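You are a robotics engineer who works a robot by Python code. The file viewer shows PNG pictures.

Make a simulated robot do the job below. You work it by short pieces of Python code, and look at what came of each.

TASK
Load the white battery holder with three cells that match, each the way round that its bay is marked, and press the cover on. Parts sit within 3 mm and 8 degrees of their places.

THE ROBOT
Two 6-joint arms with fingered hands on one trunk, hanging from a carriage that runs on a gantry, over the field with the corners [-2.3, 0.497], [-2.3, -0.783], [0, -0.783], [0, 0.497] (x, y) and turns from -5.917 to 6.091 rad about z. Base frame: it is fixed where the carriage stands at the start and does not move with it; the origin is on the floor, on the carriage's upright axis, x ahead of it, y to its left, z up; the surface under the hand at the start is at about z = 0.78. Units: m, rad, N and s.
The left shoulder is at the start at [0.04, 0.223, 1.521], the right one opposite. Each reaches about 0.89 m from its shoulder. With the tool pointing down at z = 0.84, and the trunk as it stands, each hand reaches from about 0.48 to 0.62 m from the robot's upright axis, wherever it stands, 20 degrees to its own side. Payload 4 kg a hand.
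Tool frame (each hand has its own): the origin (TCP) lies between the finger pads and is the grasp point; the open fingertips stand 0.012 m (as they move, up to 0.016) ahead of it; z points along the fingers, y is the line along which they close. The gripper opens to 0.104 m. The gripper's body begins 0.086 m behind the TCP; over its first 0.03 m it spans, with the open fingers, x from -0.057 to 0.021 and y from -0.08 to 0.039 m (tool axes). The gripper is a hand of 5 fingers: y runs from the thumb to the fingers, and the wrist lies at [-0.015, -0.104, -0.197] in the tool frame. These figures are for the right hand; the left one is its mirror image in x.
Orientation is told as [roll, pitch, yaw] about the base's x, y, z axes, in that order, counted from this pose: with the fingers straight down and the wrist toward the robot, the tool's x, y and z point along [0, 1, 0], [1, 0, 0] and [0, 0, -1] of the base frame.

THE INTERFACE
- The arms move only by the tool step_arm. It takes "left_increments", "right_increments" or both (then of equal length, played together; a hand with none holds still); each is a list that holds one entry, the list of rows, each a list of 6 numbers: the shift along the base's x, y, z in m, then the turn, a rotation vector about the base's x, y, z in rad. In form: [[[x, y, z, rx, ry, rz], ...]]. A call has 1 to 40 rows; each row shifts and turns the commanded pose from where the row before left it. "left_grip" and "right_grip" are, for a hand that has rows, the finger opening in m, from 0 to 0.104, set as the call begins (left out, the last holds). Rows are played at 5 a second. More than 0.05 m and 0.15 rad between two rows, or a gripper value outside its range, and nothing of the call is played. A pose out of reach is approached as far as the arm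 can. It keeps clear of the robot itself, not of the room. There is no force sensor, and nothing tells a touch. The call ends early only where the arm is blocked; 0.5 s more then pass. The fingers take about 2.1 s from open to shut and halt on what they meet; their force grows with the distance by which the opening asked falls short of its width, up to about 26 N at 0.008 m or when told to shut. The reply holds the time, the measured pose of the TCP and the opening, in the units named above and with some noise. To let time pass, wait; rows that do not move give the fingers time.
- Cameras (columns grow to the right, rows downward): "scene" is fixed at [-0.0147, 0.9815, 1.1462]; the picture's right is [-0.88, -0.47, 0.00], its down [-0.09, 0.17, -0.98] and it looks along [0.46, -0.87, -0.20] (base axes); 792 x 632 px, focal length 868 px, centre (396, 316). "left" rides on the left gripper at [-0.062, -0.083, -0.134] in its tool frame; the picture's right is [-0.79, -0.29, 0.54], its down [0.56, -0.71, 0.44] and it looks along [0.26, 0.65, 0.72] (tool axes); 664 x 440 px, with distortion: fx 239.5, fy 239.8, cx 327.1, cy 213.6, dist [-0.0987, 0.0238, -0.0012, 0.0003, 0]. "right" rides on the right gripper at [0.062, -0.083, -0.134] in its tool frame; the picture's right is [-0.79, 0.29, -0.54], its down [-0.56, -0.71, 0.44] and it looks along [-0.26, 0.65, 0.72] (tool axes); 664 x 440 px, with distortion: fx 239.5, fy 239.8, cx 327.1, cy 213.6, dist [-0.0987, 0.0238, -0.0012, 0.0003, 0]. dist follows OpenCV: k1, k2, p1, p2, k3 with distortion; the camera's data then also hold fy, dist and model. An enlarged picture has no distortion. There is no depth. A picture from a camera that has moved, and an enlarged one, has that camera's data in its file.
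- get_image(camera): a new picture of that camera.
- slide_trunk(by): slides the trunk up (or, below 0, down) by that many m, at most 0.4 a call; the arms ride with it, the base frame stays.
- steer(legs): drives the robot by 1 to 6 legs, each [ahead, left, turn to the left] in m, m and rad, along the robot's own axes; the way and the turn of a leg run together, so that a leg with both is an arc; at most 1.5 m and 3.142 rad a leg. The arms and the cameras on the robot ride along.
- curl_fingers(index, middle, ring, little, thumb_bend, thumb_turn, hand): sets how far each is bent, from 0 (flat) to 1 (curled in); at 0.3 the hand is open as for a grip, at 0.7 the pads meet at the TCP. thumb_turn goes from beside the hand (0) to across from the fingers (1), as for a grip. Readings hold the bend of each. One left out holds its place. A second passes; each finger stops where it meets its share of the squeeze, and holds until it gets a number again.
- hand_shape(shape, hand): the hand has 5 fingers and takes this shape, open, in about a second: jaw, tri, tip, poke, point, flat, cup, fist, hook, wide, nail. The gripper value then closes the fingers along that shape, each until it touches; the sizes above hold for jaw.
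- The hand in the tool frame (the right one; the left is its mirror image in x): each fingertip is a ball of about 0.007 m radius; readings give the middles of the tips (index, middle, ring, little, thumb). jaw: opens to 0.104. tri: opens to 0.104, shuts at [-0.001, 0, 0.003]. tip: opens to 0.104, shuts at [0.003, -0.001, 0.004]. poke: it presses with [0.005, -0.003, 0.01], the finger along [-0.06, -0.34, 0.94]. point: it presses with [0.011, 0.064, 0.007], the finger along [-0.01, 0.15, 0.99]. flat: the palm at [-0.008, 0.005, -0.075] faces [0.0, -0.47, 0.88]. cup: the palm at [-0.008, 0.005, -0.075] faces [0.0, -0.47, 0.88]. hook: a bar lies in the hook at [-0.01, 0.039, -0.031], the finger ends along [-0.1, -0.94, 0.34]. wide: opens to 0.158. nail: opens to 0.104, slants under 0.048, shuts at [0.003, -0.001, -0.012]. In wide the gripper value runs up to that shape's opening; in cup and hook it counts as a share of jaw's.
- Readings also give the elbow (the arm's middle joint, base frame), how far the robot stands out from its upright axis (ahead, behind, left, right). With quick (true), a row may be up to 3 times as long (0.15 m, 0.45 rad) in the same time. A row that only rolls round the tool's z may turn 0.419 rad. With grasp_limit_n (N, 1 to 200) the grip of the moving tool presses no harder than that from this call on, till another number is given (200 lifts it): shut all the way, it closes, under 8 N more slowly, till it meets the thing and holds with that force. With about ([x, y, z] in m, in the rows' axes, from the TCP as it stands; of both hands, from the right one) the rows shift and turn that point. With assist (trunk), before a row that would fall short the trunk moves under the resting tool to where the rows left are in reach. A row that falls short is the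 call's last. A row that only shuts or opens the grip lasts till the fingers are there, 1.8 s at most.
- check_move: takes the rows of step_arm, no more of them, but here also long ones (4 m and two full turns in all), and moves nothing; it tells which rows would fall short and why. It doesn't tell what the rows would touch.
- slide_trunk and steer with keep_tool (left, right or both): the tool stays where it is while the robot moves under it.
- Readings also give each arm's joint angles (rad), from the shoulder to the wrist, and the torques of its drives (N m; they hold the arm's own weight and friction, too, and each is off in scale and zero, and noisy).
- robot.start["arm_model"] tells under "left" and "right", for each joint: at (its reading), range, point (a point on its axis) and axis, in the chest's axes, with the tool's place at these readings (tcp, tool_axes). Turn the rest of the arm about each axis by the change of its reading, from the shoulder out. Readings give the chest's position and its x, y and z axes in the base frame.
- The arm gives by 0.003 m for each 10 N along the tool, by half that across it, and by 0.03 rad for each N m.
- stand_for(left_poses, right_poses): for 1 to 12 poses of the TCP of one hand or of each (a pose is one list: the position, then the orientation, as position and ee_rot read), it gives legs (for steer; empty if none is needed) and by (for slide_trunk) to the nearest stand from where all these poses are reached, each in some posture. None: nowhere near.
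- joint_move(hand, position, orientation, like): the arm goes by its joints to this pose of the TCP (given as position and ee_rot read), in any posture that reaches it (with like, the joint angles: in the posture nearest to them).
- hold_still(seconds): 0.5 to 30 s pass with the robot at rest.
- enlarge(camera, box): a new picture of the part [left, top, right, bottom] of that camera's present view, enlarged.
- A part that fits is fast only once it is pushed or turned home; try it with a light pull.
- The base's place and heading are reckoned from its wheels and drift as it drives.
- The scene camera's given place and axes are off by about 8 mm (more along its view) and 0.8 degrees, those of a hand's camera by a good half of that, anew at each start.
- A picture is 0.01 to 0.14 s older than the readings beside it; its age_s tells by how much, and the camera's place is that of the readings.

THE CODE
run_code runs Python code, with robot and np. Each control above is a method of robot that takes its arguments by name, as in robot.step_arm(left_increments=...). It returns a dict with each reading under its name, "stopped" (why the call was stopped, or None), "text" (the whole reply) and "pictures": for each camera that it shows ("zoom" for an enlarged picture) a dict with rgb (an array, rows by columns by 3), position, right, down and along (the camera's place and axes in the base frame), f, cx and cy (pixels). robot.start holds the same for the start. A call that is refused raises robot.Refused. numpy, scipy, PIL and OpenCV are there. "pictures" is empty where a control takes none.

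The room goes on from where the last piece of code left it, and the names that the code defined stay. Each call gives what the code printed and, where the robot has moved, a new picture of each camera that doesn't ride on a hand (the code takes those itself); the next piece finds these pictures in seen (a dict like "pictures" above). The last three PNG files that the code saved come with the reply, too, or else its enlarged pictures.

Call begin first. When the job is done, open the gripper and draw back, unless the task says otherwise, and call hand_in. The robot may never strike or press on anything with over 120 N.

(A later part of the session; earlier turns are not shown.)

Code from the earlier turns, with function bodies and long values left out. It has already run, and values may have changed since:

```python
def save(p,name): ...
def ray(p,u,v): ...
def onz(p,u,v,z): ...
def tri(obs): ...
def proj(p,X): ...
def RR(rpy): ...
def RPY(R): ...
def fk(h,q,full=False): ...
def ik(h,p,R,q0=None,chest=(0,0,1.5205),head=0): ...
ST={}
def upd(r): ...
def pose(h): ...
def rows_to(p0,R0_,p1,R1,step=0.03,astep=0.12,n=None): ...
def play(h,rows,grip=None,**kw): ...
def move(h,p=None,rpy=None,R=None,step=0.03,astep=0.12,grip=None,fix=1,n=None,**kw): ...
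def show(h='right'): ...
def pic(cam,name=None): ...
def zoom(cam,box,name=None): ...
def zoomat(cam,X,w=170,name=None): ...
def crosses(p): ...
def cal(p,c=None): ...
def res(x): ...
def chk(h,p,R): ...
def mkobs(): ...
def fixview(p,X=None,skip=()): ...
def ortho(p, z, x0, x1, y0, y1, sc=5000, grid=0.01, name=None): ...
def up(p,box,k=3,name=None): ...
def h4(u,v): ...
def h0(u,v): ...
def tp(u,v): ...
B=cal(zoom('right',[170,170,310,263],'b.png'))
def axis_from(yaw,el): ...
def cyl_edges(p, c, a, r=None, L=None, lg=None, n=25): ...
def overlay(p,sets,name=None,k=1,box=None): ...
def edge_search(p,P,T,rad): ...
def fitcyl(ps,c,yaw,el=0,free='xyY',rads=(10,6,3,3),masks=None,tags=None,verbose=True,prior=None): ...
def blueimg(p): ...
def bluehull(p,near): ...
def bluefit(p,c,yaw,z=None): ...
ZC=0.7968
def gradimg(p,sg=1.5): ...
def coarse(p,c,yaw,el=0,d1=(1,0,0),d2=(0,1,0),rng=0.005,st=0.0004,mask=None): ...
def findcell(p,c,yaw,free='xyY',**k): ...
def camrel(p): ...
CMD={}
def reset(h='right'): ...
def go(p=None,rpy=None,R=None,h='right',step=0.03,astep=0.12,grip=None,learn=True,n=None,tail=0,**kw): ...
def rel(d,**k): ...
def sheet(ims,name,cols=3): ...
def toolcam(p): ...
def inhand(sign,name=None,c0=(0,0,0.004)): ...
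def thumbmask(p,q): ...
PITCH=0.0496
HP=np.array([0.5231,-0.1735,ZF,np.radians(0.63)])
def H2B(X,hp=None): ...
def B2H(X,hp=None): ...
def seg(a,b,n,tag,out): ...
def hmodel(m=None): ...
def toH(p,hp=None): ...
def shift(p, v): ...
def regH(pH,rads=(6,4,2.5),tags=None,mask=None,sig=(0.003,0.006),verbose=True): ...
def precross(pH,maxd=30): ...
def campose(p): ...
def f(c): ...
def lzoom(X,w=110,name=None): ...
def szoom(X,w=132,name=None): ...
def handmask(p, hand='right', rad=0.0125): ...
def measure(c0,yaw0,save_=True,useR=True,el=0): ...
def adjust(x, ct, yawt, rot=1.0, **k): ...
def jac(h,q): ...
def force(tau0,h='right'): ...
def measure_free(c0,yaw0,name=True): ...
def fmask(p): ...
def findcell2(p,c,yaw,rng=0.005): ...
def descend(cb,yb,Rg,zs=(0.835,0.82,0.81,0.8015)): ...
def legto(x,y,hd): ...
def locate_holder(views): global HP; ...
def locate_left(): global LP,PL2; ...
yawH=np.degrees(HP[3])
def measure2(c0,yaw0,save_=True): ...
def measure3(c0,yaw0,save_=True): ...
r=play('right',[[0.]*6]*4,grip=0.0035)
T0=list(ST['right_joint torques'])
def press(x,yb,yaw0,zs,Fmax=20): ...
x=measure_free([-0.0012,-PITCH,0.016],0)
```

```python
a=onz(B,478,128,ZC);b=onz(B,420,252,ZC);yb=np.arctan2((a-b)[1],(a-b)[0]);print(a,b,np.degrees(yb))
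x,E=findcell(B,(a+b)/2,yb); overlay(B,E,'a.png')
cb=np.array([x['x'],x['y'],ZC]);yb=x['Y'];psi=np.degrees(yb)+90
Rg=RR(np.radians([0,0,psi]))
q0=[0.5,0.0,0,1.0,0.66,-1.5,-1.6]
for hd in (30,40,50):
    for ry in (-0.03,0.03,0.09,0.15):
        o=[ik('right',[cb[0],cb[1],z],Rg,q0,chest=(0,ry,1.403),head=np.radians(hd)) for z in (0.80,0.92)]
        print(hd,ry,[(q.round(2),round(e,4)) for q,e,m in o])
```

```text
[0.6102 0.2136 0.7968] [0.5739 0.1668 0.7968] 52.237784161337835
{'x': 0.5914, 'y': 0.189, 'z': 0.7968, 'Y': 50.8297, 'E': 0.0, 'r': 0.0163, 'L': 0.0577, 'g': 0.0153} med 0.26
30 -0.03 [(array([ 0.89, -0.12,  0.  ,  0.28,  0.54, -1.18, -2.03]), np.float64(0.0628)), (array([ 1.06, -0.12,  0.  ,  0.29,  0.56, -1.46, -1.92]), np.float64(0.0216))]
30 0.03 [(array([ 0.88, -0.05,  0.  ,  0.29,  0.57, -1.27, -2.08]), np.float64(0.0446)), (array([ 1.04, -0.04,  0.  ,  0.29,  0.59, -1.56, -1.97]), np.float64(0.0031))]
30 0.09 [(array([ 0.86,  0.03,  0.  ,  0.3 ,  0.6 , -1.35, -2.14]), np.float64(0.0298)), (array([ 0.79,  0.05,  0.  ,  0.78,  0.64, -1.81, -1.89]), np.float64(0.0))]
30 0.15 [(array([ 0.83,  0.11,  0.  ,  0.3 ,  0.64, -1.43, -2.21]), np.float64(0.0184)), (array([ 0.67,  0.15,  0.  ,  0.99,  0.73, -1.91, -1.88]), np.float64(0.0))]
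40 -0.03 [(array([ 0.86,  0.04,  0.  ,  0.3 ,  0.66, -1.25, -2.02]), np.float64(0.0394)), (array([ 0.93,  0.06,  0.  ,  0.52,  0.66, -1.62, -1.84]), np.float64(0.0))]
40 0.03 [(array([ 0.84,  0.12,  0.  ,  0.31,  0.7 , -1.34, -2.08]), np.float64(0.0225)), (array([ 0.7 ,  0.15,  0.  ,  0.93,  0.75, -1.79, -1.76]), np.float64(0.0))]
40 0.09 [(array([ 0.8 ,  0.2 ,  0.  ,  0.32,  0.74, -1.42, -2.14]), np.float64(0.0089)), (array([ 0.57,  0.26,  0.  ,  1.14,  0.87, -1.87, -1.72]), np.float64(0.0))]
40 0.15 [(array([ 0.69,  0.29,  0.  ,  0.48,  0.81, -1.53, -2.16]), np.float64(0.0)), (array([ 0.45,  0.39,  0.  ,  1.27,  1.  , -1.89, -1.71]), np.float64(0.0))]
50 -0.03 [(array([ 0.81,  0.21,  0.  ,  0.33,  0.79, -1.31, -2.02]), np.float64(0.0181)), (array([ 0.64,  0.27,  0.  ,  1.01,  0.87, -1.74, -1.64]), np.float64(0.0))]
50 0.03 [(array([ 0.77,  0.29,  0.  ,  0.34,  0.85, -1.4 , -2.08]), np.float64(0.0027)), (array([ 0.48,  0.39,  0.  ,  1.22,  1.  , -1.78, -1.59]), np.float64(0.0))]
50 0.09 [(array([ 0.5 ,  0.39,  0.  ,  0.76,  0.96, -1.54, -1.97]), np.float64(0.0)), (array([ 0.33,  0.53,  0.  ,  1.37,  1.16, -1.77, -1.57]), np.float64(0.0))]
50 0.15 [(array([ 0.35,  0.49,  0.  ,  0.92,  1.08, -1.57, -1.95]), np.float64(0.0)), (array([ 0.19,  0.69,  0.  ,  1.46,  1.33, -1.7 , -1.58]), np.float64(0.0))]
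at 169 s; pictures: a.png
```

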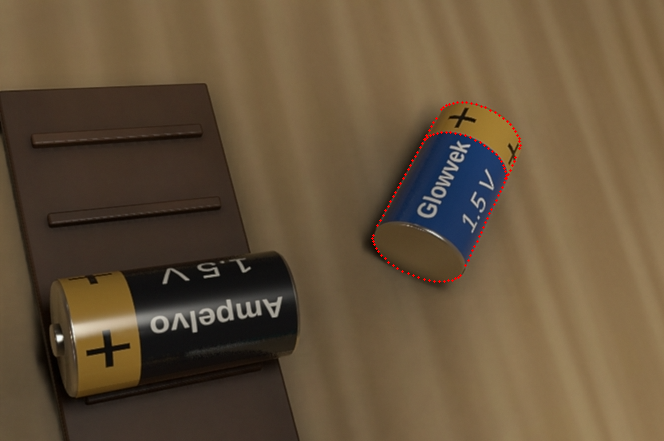

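```python
go([0.52,-0.33,0.94],[0,0,90],grip=0.055)
r=upd(robot.steer(legs=[legto(-0.005,0.12,ST['robot x, y, heading'][2]),[0,0,float(np.radians(50)-ST['robot x, y, heading'][2])]])); reset(); reset('left'); show(); show('left')
for z in (0.92,0.80): print(chk('right',np.array([cb[0],cb[1],z]),Rg))
P=pic('right','a.png')
```

```text
go [ 0.52 -0.33  0.94] err mm [ 0.2 -0.7 -0.5] deg [ 0.1 -0.2 -0.1] gap 0.0536
right [0.529  0.3506 0.9399] [ -0.1   0.  140.2] gap 0.0536 q [0.466, 0.241, 0.0, 1.375, 0.89, -1.81, -1.429] chest [-0.0086, 0.1212, 1.4018] base [-0.0061, 0.1249, 0.886]
left [0.2878 0.6876 0.9196] [-0.3 -0.2  5.8] gap 0.1036 q [0.559, -0.131, 0.0, 1.152, 0.332, -1.236, -0.777] chest [-0.0086, 0.1212, 1.4018] base [-0.0061, 0.1249, 0.886]
every row is in reach
right fingertips at the last pose, as now bent (base frame): [[0.559, 0.204, 0.915], [0.571, 0.219, 0.915], [0.613, 0.205, 0.974], [0.624, 0.216, 0.981], [0.618, 0.167, 0.916]]
every row is in reach
right fingertips at the last pose, as now bent (base frame): [[0.559, 0.204, 0.795], [0.571, 0.219, 0.795], [0.613, 0.205, 0.854], [0.624, 0.216, 0.861], [0.618, 0.167, 0.796]]
at 175 s; pictures: scene, a.png
```

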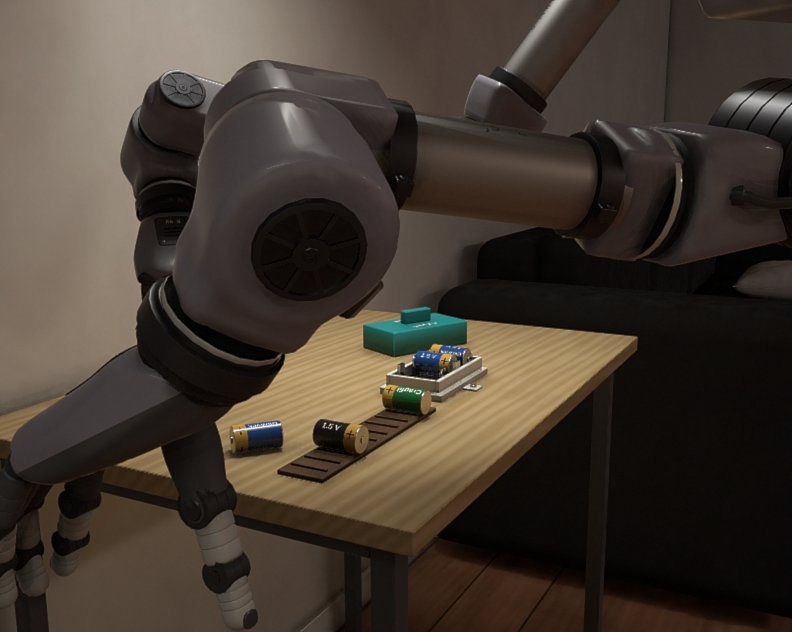

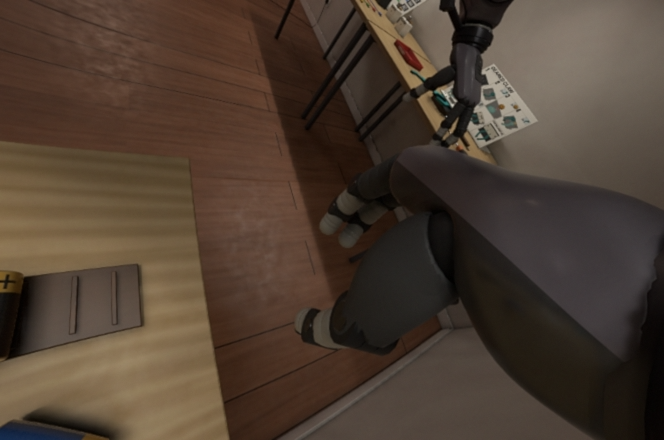

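```python
ims=[];est=[]
for z in (0.93,0.90,0.87,0.85):
    go([cb[0],cb[1],z],R=Rg)
    p=cal(zoomat('right',cb,180))
    x,E=findcell2(p,cb,yb,0.012 if not est else 0.005); ims.append(overlay(p,E,k=0.8)); est.append([x['x'],x['y'],x['Y']])
    cb[:2]=np.mean(est,0)[:2]; yb=np.mean(est,0)[2]
sheet(ims,'a.png',2); print(cb,np.degrees(yb))
```

```text
go [0.5914 0.189  0.93  ] err mm [-0.2  3.5  0. ] deg [ 0.2 -0.1 -0.2] gap 0.0539
{'x': 0.5891, 'y': 0.1873, 'z': 0.7968, 'Y': 50.766, 'E': 0.0, 'r': 0.0163, 'L': 0.0577, 'g': 0.0153} med 0.49
go [0.5891 0.1873 0.9   ] err mm [-0.3  0.4  0. ] deg [ 0.1  0.  -0.2] gap 0.0539
{'x': 0.5898, 'y': 0.1879, 'z': 0.7968, 'Y': 50.7964, 'E': 0.0, 'r': 0.0163, 'L': 0.0577, 'g': 0.0153} med 0.23
go [0.5895 0.1876 0.87  ] err mm [ 0.1 -0.  -0.4] deg [ 0.1  0.  -0.2] gap 0.0539
{'x': 0.5901, 'y': 0.1875, 'z': 0.7968, 'Y': 50.5654, 'E': 0.0, 'r': 0.0163, 'L': 0.0577, 'g': 0.0153} med 0.25
go [0.5897 0.1876 0.85  ] err mm [0.5 0.3 0.7] deg [-0.2  0.3  0.2] gap 0.0539
{'x': 0.5904, 'y': 0.1875, 'z': 0.7968, 'Y': 50.5811, 'E': 0.0, 'r': 0.0163, 'L': 0.0577, 'g': 0.0153} med 0.23
[0.5899 0.1876 0.7968] 50.67723965989198
at 179 s; pictures: scene, a.png
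```

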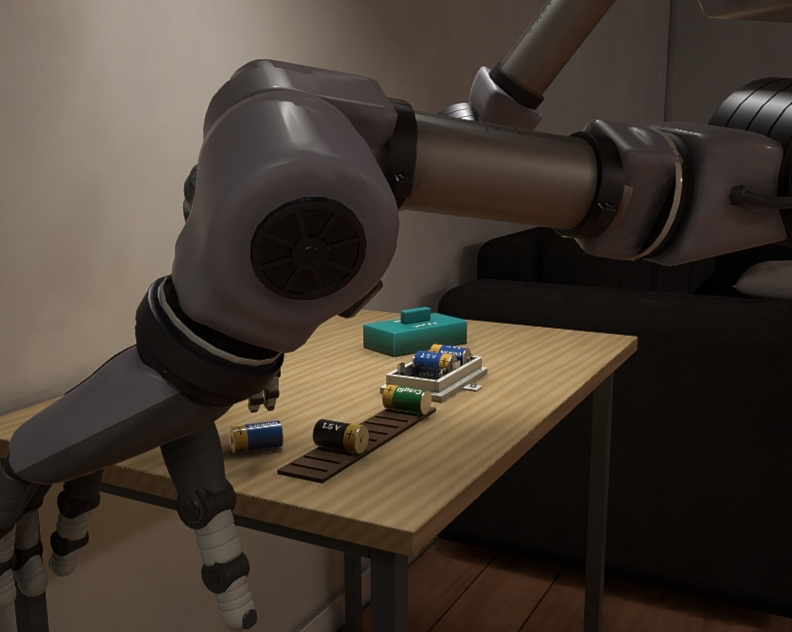

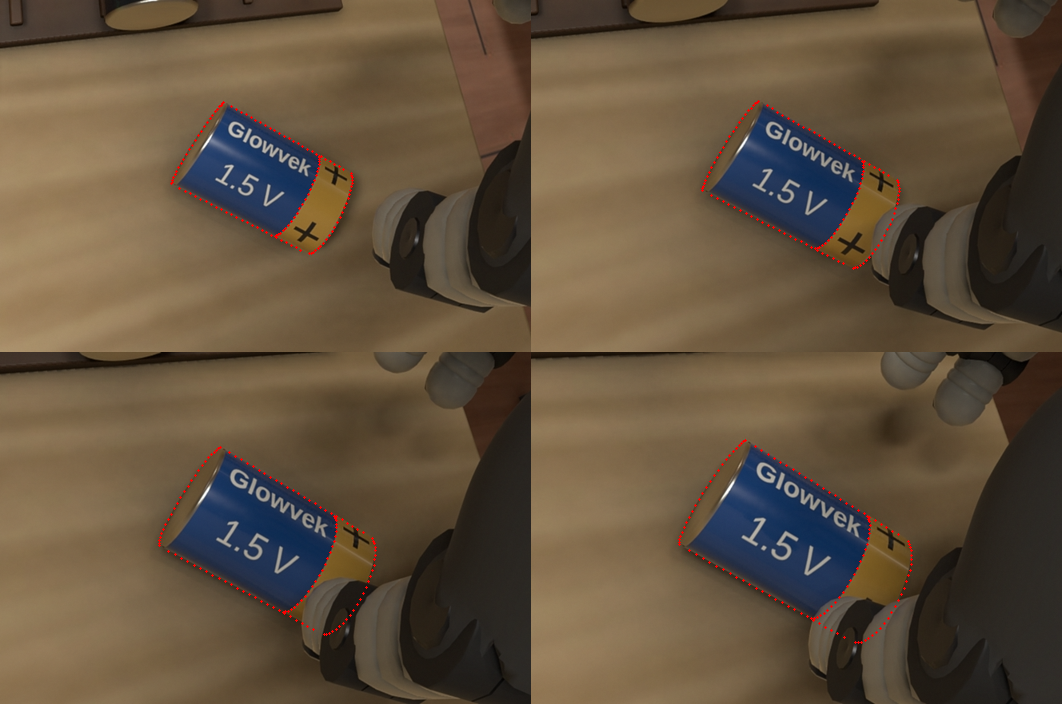

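```python
Rg=RR(np.radians([0,0,np.degrees(yb)+90]))
descend(cb,yb,Rg,zs=(0.835,0.82,0.81,0.801))
Z=zoom('scene',[200,380,332,485],'b.png')
```

```text
go [0.5899 0.1876 0.835 ] err mm [ 0.1 -0.5 -1.3] deg [-0.3  0.3 -0.1] gap 0.0539
{'x': 0.5895, 'y': 0.1868, 'z': 0.7968, 'Y': 50.1202, 'E': 0.0, 'r': 0.0163, 'L': 0.0577, 'g': 0.0153} med 0.41
go [0.5899 0.1876 0.82  ] err mm [ 0.2 -0.5 -0.1] deg [ 0.  -0.1 -0. ] gap 0.0539
{'x': 0.5897, 'y': 0.1878, 'z': 0.7968, 'Y': 50.6329, 'E': 0.0, 'r': 0.0163, 'L': 0.0577, 'g': 0.0153} med 0.16
go [0.5899 0.1876 0.81  ] err mm [-1.3 -0.2 -0.3] deg [ 0.  -0.1  0. ] gap 0.0539
{'x': 0.5908, 'y': 0.186, 'z': 0.7968, 'Y': 49.9218, 'E': 0.0, 'r': 0.0163, 'L': 0.0577, 'g': 0.0153} med 0.44
go [0.5899 0.1876 0.801 ] err mm [ 0.4 -0.3  0. ] deg [ 0. -0. -0.] gap 0.0539
{'x': 0.5901, 'y': 0.1869, 'z': 0.7968, 'Y': 50.3742, 'E': 0.0, 'r': 0.0163, 'L': 0.0577, 'g': 0.0153} med 0.28
at 182 s; pictures: scene, a.png, b.png
```

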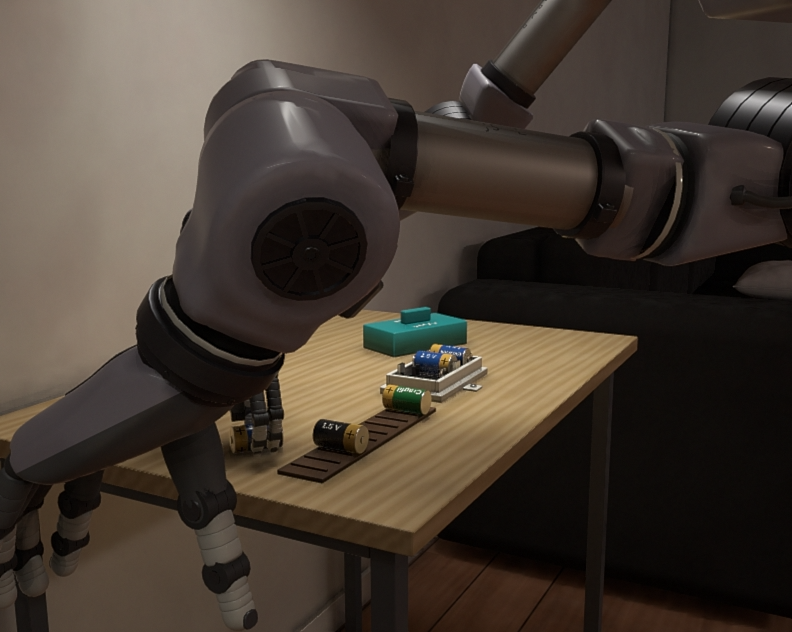

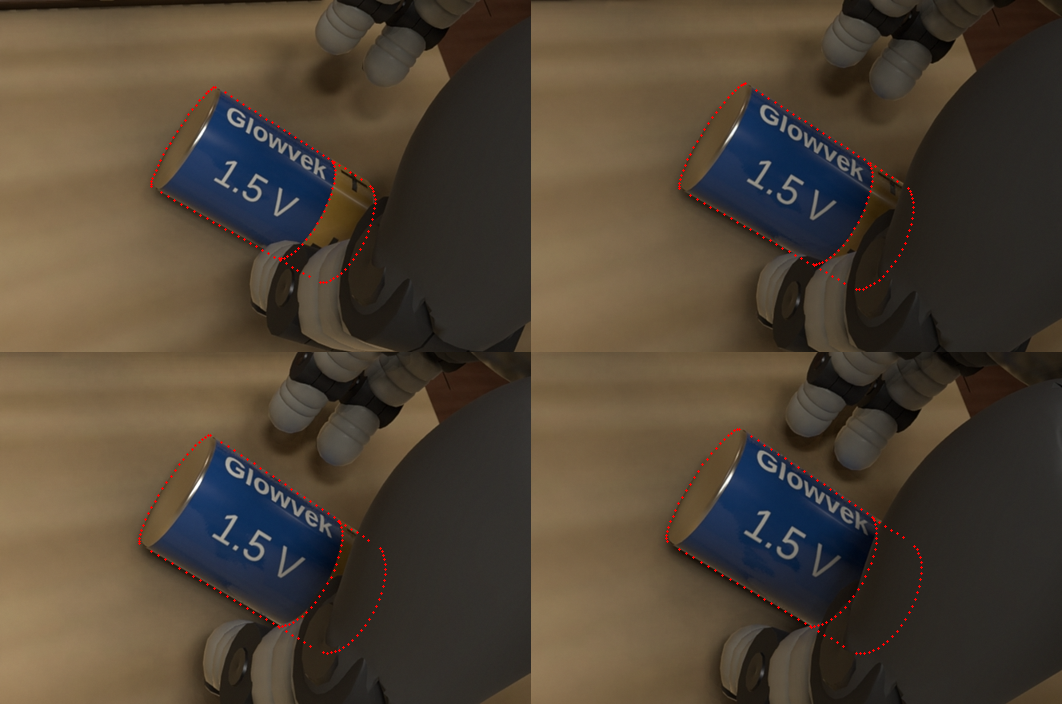

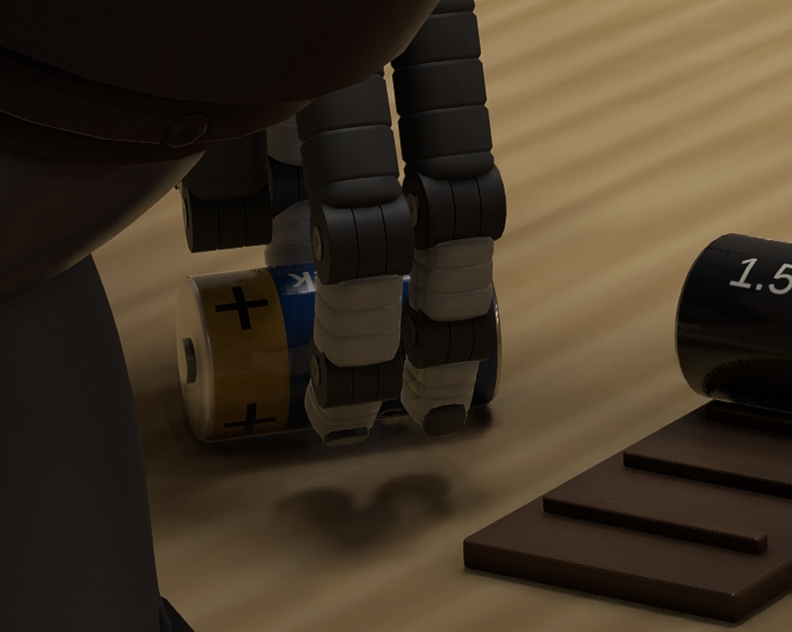

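```python
r=play('right',[[0.]*6],grip=0.0,grasp_limit_n=12); r=play('right',[[0.]*6]*4)
print(r['right_finger_gap'],r['right_fingertips'])
rel([0,0,0.02],step=0.007)
rel([0,0,0.115],step=0.02)
print(ST['right_finger_gap'],ST['right_fingertips'])
x,p=inhand(-1,'a.png')
```

```text
0.0263 [[0.008, 0.0179, 0.0032], [-0.0102, 0.0185, 0.0044], [-0.0266, -0.0053, -0.065], [-0.0428, -0.0081, -0.0699], [-0.0004, -0.0236, 0.0032]]
go [0.5899 0.1875 0.821 ] err mm [-0.3 -0.1 -0.4] deg [ 0.  -0.1 -0. ] gap 0.0262
go [0.5899 0.1875 0.936 ] err mm [-1.4 -0.3 -0.2] deg [-0. -0. -0.] gap 0.0261
0.0261 [[0.008, 0.0179, 0.0032], [-0.0102, 0.0185, 0.0044], [-0.0273, -0.0049, -0.0654], [-0.0428, -0.0081, -0.0699], [-0.0004, -0.0236, 0.0032]]
{'x': -0.0019, 'y': -0.0015, 'z': 0.0072, 'Y': 179.7012, 'E': 2.046, 'r': 0.0163, 'L': 0.0577, 'g': 0.0153} med 0.47
at 187 s; pictures: scene, a.png
```

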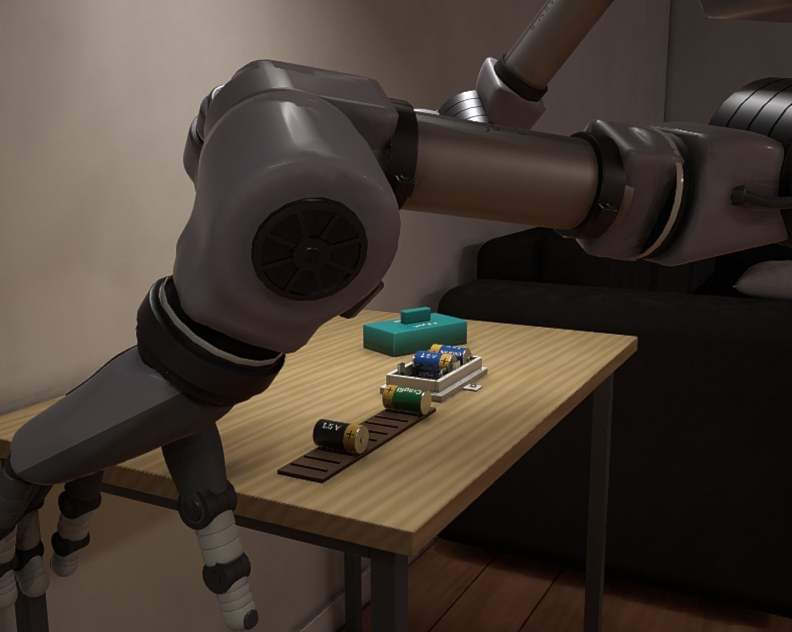

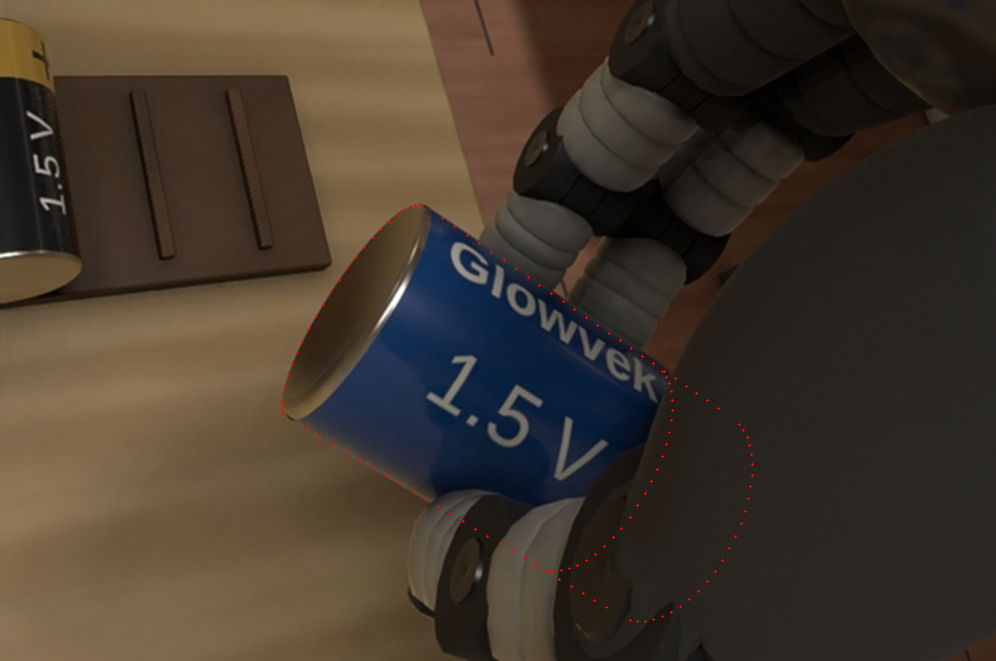

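```python
r=upd(robot.steer(legs=[[0,0,float(-ST['robot x, y, heading'][2])]])); reset(); show()
go([0.52,CMD['right']['p'][1]+0.2,0.94],[0,0,90.6])
r=upd(robot.steer(legs=[legto(-0.005,-0.03,0)])); reset(); reset('left'); show(); show('left')
go([0.59,-0.20,0.935],[0,0,90.6])
x,p=inhand(-1,'c.png')
RH=locate_holder([[0.595,-0.20,0.93],[0.58,-0.19,0.925],[0.585,-0.18,0.92]])
overlay(RH,[hmodel()[0]],'b.png',k=1.3)
locate_left()
```

```text
right [ 0.4222 -0.2963  0.9348] [-0.1  0.1 90.1] gap 0.0261 q [0.239, 0.668, 0.0, 1.459, 1.309, -1.73, -1.532] chest [-0.0087, 0.1215, 1.4018] base [-0.0094, 0.1223, 0.006]
go [ 0.52   -0.0963  0.94  ] err mm [ 0.6 -0.6  0. ] deg [-0.1  0.1  0. ] gap 0.0262
right [ 0.5242 -0.2511  0.9406] [ 0.   0.1 90.4] gap 0.0262 q [0.496, 0.122, 0.0, 1.36, 0.78, -1.817, -1.421] chest [-0.0049, -0.0288, 1.4031] base [-0.0063, -0.0282, 0.001]
left [0.6224 0.1001 0.9199] [ -0.2  -0.2 -45. ] gap 0.1036 q [0.559, -0.131, 0.0, 1.152, 0.332, -1.236, -0.777] chest [-0.0049, -0.0288, 1.4031] base [-0.0063, -0.0282, 0.001]
go [ 0.59  -0.2    0.935] err mm [-1.3 -0.4 -1.2] deg [-0.2  0.1 -0.2] gap 0.0262
{'x': -0.0019, 'y': -0.0021, 'z': 0.0059, 'Y': 179.0904, 'E': 2.1027, 'r': 0.0163, 'L': 0.0577, 'g': 0.0153} med 0.25
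go [ 0.595 -0.2    0.93 ] err mm [-1.1  0.7  1.4] deg [-0.1 -0.1 -0.2] gap 0.0262
regH [-0.1  0.1  0. ] [-0.42 -0.12  0.02] med 0.27
go [ 0.58  -0.19   0.925] err mm [1.  0.6 0.4] deg [-0.1 -0.2 -0.1] gap 0.0262
regH [-0.2  0.5 -0.9] [-0.3  -0.27 -0.07] med 0.25
go [ 0.585 -0.18   0.92 ] err mm [ 0.5  0.5 -0.5] deg [-0.  -0.  -0.1] gap 0.0262
regH [-0.2 -0.4  0.6] [-0.29 -0.27 -0.03] med 0.23
[[ 0.5233 -0.1736  0.7964  0.0124]
 [ 0.5243 -0.1734  0.7977  0.0139]
 [ 0.5245 -0.1705  0.7973  0.0132]]
HP [ 0.524  -0.1725  0.7971  0.0132]
regH [-0.2  0.5  0.5] [0.08 0.07 0.11] med 0.25
[-0.0077  0.2845  0.2552]
at 197 s; pictures: scene, c.png, b.png, a.png
```

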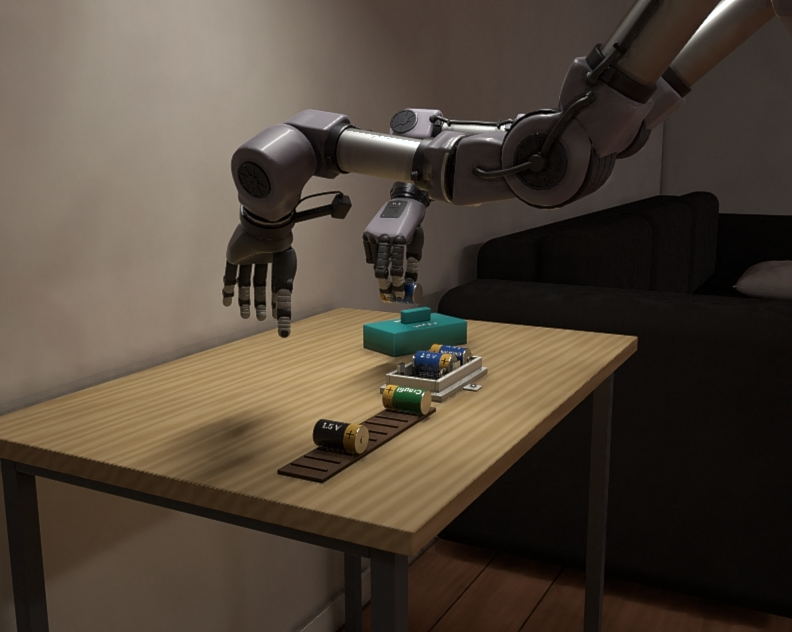

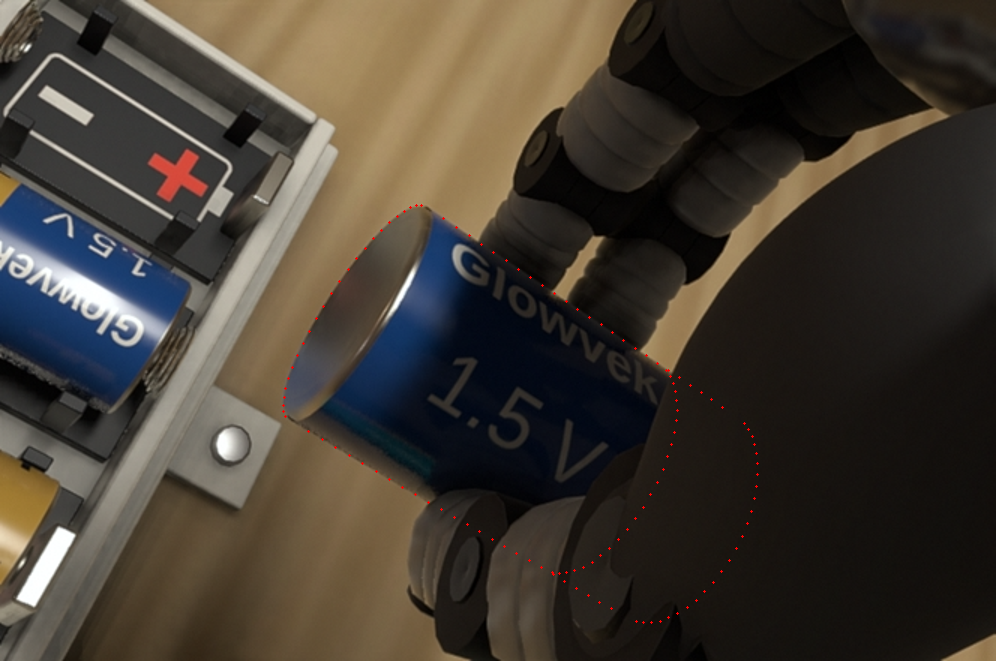

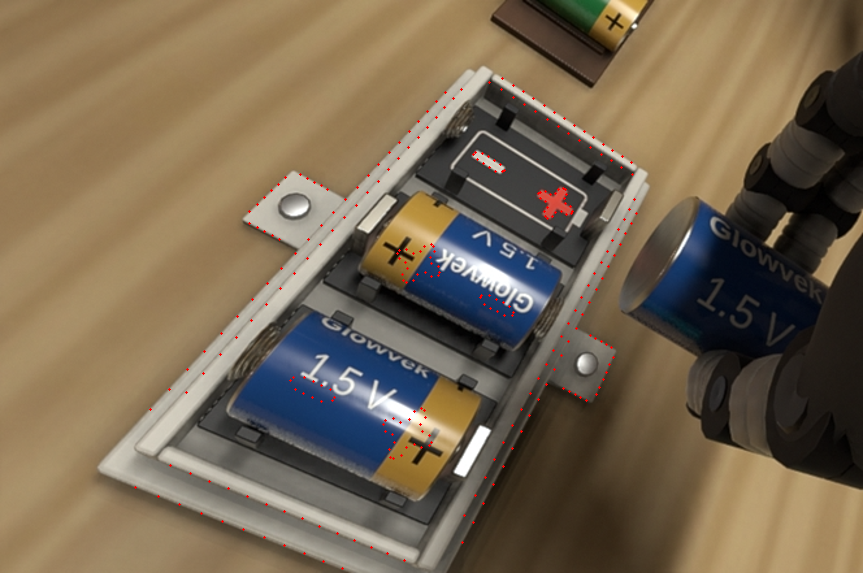

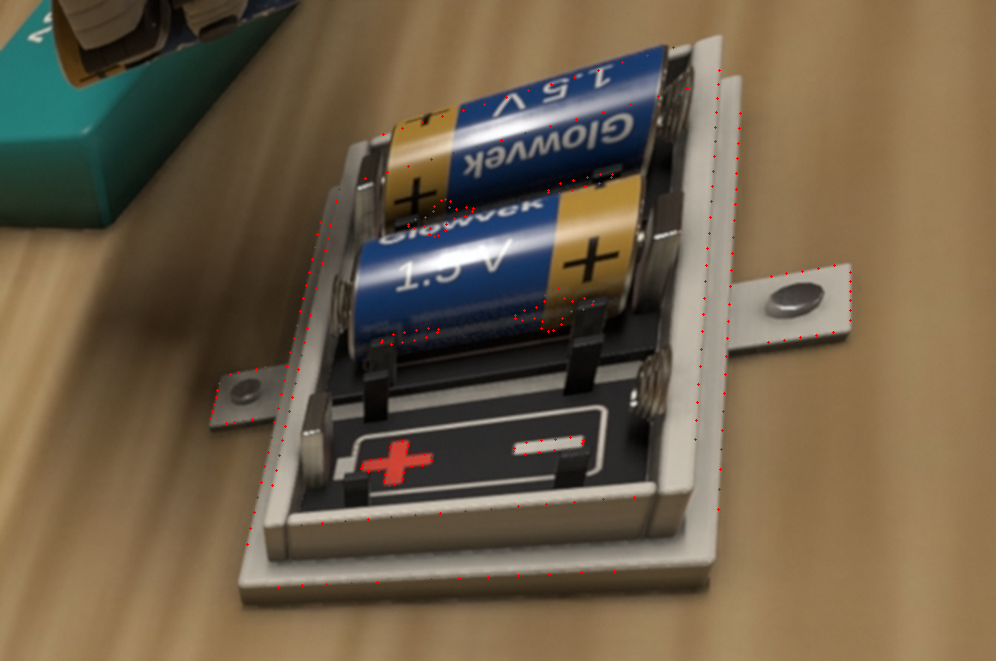

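```python
yawH=np.degrees(HP[3])
tgt=H2B([-0.0015,PITCH+0.003,0.058+0.0045])[0]
print(chk('right',tgt-[0,0,0.04],RR(np.radians([0,0,90+yawH]))))
go(tgt+[0,0,0.035],[0,0,90+yawH]); go(tgt,[0,0,90+yawH],step=0.01)
x=measure([-0.0005,PITCH,0.058],0)
x=measure([x['x'],x['y'],x['z']],x['Y'],el=x['E'])
```

```text
every row is in reach
right fingertips at the last pose, as now bent (base frame): [[0.515, -0.102, 0.816], [0.532, -0.102, 0.816], [0.549, -0.125, 0.886], [0.565, -0.127, 0.89], [0.522, -0.144, 0.816]]
go [ 0.5218 -0.1199  0.8946] err mm [1.2 0.1 0.2] deg [0.3 0.  0. ] gap 0.0262
go [ 0.5218 -0.1199  0.8596] err mm [ 1.3  0.2 -0.3] deg [0.3 0.2 0.1] gap 0.0262
regH [ 1.  -1.1  0.5] [-0.16  0.    0.1 ] med 0.25
{'x': 0.0012, 'y': 0.0504, 'z': 0.057, 'Y': 0.54, 'E': -0.6147, 'r': 0.0163, 'L': 0.0577, 'g': 0.0153} med 0.56
regH [ 1.  -1.   0.6] [-0.41 -0.02  0.12] med 0.22
{'x': 0.0012, 'y': 0.0506, 'z': 0.0571, 'Y': 0.3587, 'E': -0.7228, 'r': 0.0163, 'L': 0.0577, 'g': 0.0153} med 0.49
at 199 s; pictures: scene, a.png, b.png, c.png
```

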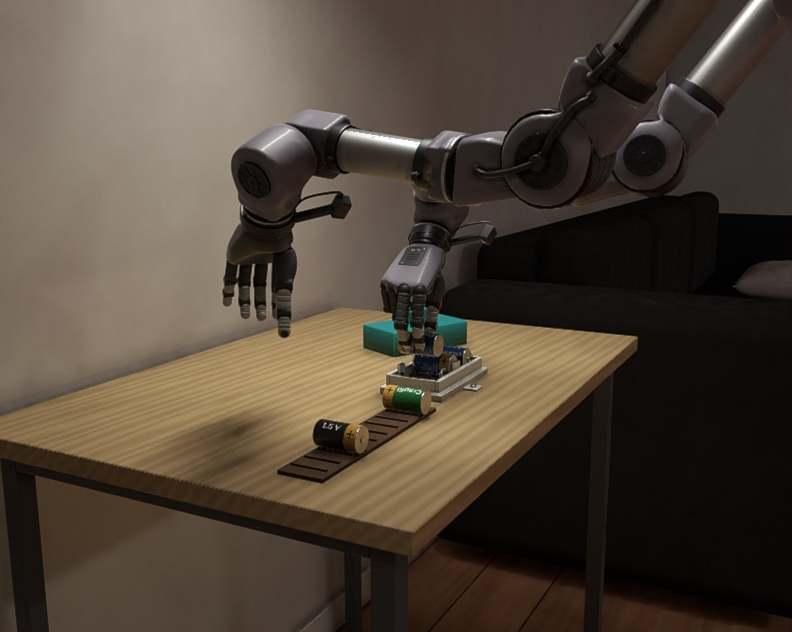

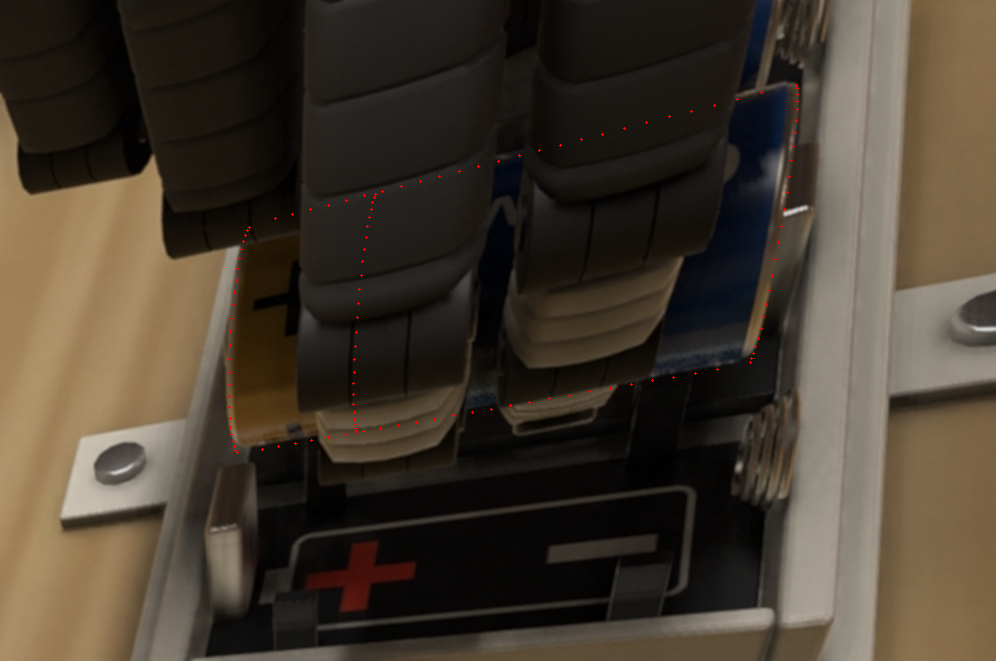

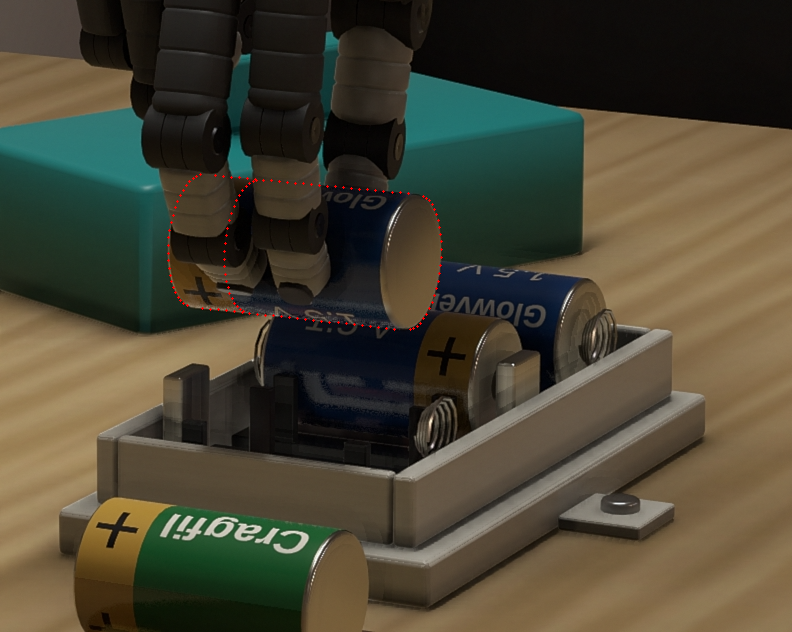

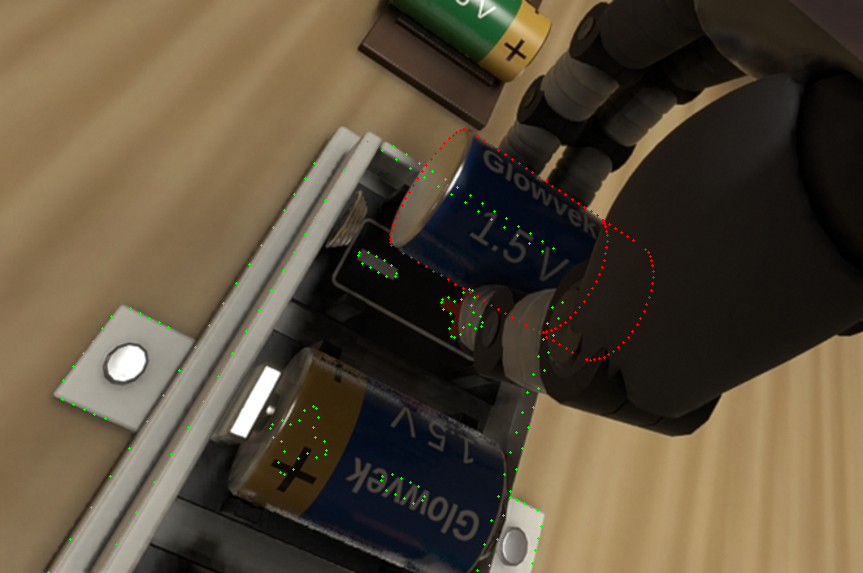

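```python
adjust(x,[-0.0004,PITCH,0.043],0,rot=0.7)
x=measure([-0.0004,PITCH,0.043],0); T0=list(ST['right_joint torques'])
if abs(x['x']+0.0004)<0.0012:
    adjust(x,[-0.0004,PITCH,0.035],0,rot=0.3)
    x=measure([-0.0004,PITCH,0.035],0); print(force(T0))
    adjust(x,[-0.0008,PITCH,0.030],0,rot=0.3)
    x=measure([-0.0008,PITCH,0.030],0); print(force(T0))
    La=lzoom([0.031,PITCH,0.024],55,'c.png')
```

```text
go [ 0.5204 -0.1209  0.8455] err mm [-0.5  0.6  0.2] deg [ 0.2 -0.   0.4] gap 0.0262
regH [ 0.9 -1.2  1. ] [-0.12  0.04 -0.1 ] med 0.25
{'x': -0.0008, 'y': 0.0484, 'z': 0.0434, 'Y': -1.5188, 'E': -1.1576, 'r': 0.0163, 'L': 0.0577, 'g': 0.0153} med 0.6
go [ 0.5207 -0.1197  0.8371] err mm [-0.1 -0.9 -2.1] deg [ 0.1 -0.2  0.2] gap 0.0262
regH [ 0.8 -1.5  4.3] [-0.66 -0.61  0.04] med 0.32
{'x': -0.001, 'y': 0.0496, 'z': 0.0346, 'Y': -2.8167, 'E': -1.1397, 'r': 0.0163, 'L': 0.0577, 'g': 0.0153} med 0.76
[ 0.3809  0.3237 -0.3205]
go [ 0.5208 -0.1197  0.8325] err mm [-0.2 -0.  -0.4] deg [0.1 0.2 0.1] gap 0.0262
regH [ 0.7 -0.3  2.6] [-3.35 -0.08 -0.24] med 0.28
{'x': -0.0006, 'y': 0.0506, 'z': 0.0303, 'Y': 2.5243, 'E': 0.5634, 'r': 0.0163, 'L': 0.0577, 'g': 0.0153} med 0.76
[-0.4028  0.0977 -0.7629]
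at 202 s; pictures: scene, a.png, b.png, c.png
```

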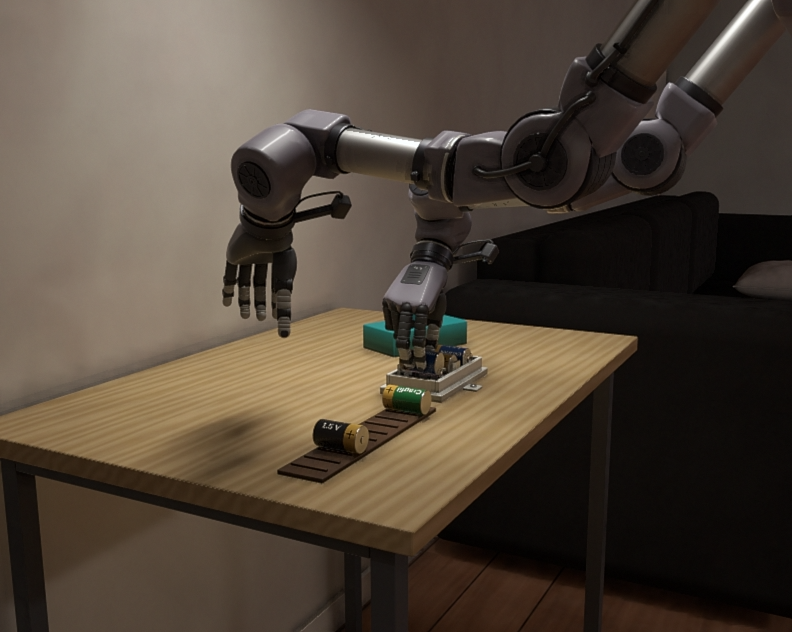

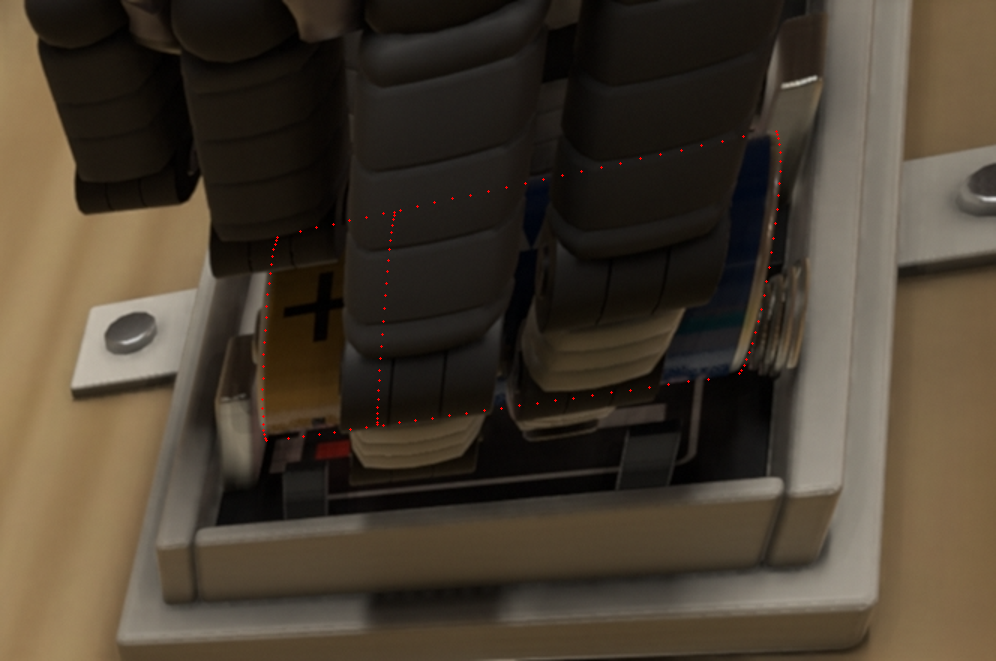

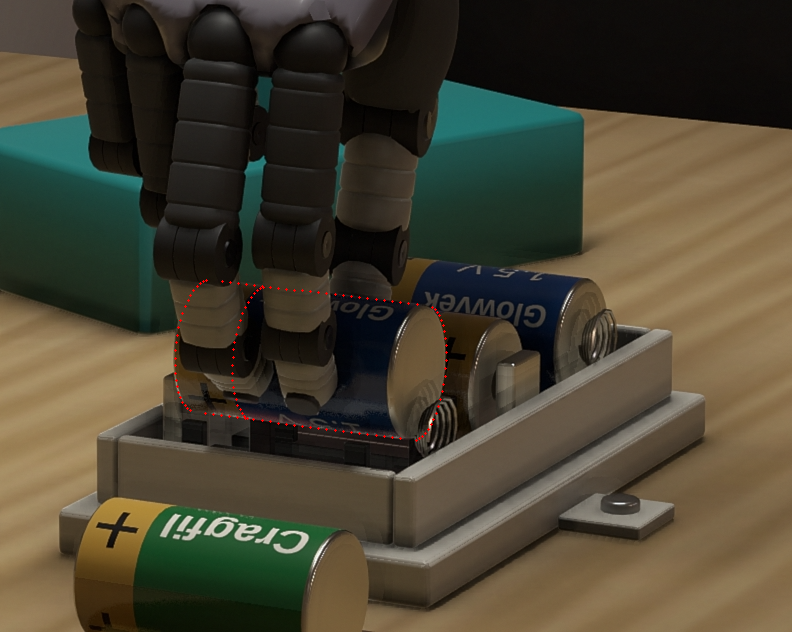

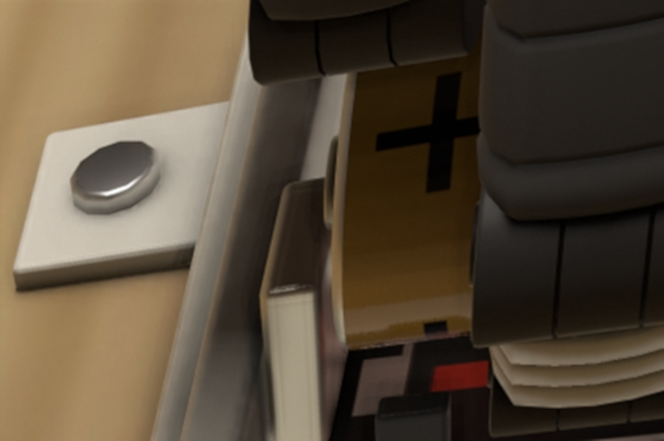

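```python
rel([-0.0006,-0.0003,0],learn=False)
for i in range(5):
    rel([0,0,-0.002],learn=False,tail=1)
    F=force(T0);print('F',F,ST['right_fingertips'][:2],ST['right_fingertips'][4])
    x=measure2([x['x'],PITCH,x['z']-0.0013],0)
    if x['z']<0.0245 or np.linalg.norm(F)>9 or abs(x['E'])>0.07: break
P=zoomat('right',H2B([0,PITCH,0.02])[0],220,'c.png')
```

```text
go [ 0.5202 -0.12    0.8325] err mm [ 0.4  0.2 -0.2] deg [0.1 0.2 0.1] gap 0.0262
go [ 0.5202 -0.12    0.8305] err mm [ 0.9 -0.2 -1.2] deg [0.2 0.  0.1] gap 0.0262
F [-0.3043 -0.5711  1.0396] [[0.008, 0.0179, 0.0032], [-0.0102, 0.0185, 0.0044]] [-0.0004, -0.0236, 0.0032]
{'x': -0.0002, 'y': 0.0497, 'z': 0.0282, 'Y': 3.8421, 'E': 1.7198, 'r': 0.0163, 'L': 0.0577, 'g': 0.0153} med 0.57
go [ 0.5202 -0.12    0.8285] err mm [ 0.8  1.  -1.4] deg [0.2 0.2 0.3] gap 0.0262
F [ 0.1968  0.2557 -0.6094] [[0.008, 0.0179, 0.0032], [-0.0102, 0.0185, 0.0044]] [-0.0004, -0.0236, 0.0032]
{'x': -0.0003, 'y': 0.0495, 'z': 0.0266, 'Y': 0.1334, 'E': -0.5714, 'r': 0.0163, 'L': 0.0577, 'g': 0.0153} med 0.48
go [ 0.5202 -0.12    0.8265] err mm [ 0.6  0.4 -0.4] deg [0.2 0.2 0.3] gap 0.0262
F [-0.4257 -0.2442  2.3855] [[0.008, 0.0179, 0.0032], [-0.0102, 0.0185, 0.0044]] [-0.0004, -0.0236, 0.0032]
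{'x': -0.0004, 'y': 0.0489, 'z': 0.0252, 'Y': 0.9065, 'E': -0.0281, 'r': 0.0163, 'L': 0.0577, 'g': 0.0153} med 0.59
go [ 0.5202 -0.12    0.8245] err mm [0.7 0.3 1.9] deg [0.2 0.1 0.3] gap 0.0263
F [-2.179  -0.3794  5.482 ] [[0.008, 0.0179, 0.0032], [-0.0105, 0.0184, 0.0037]] [-0.0004, -0.0236, 0.0032]
{'x': -0.001, 'y': 0.0499, 'z': 0.0236, 'Y': 0.9098, 'E': -1.9139, 'r': 0.0163, 'L': 0.0577, 'g': 0.0153} med 0.7
at 204 s; pictures: scene, a.png, b.png, c.png
```

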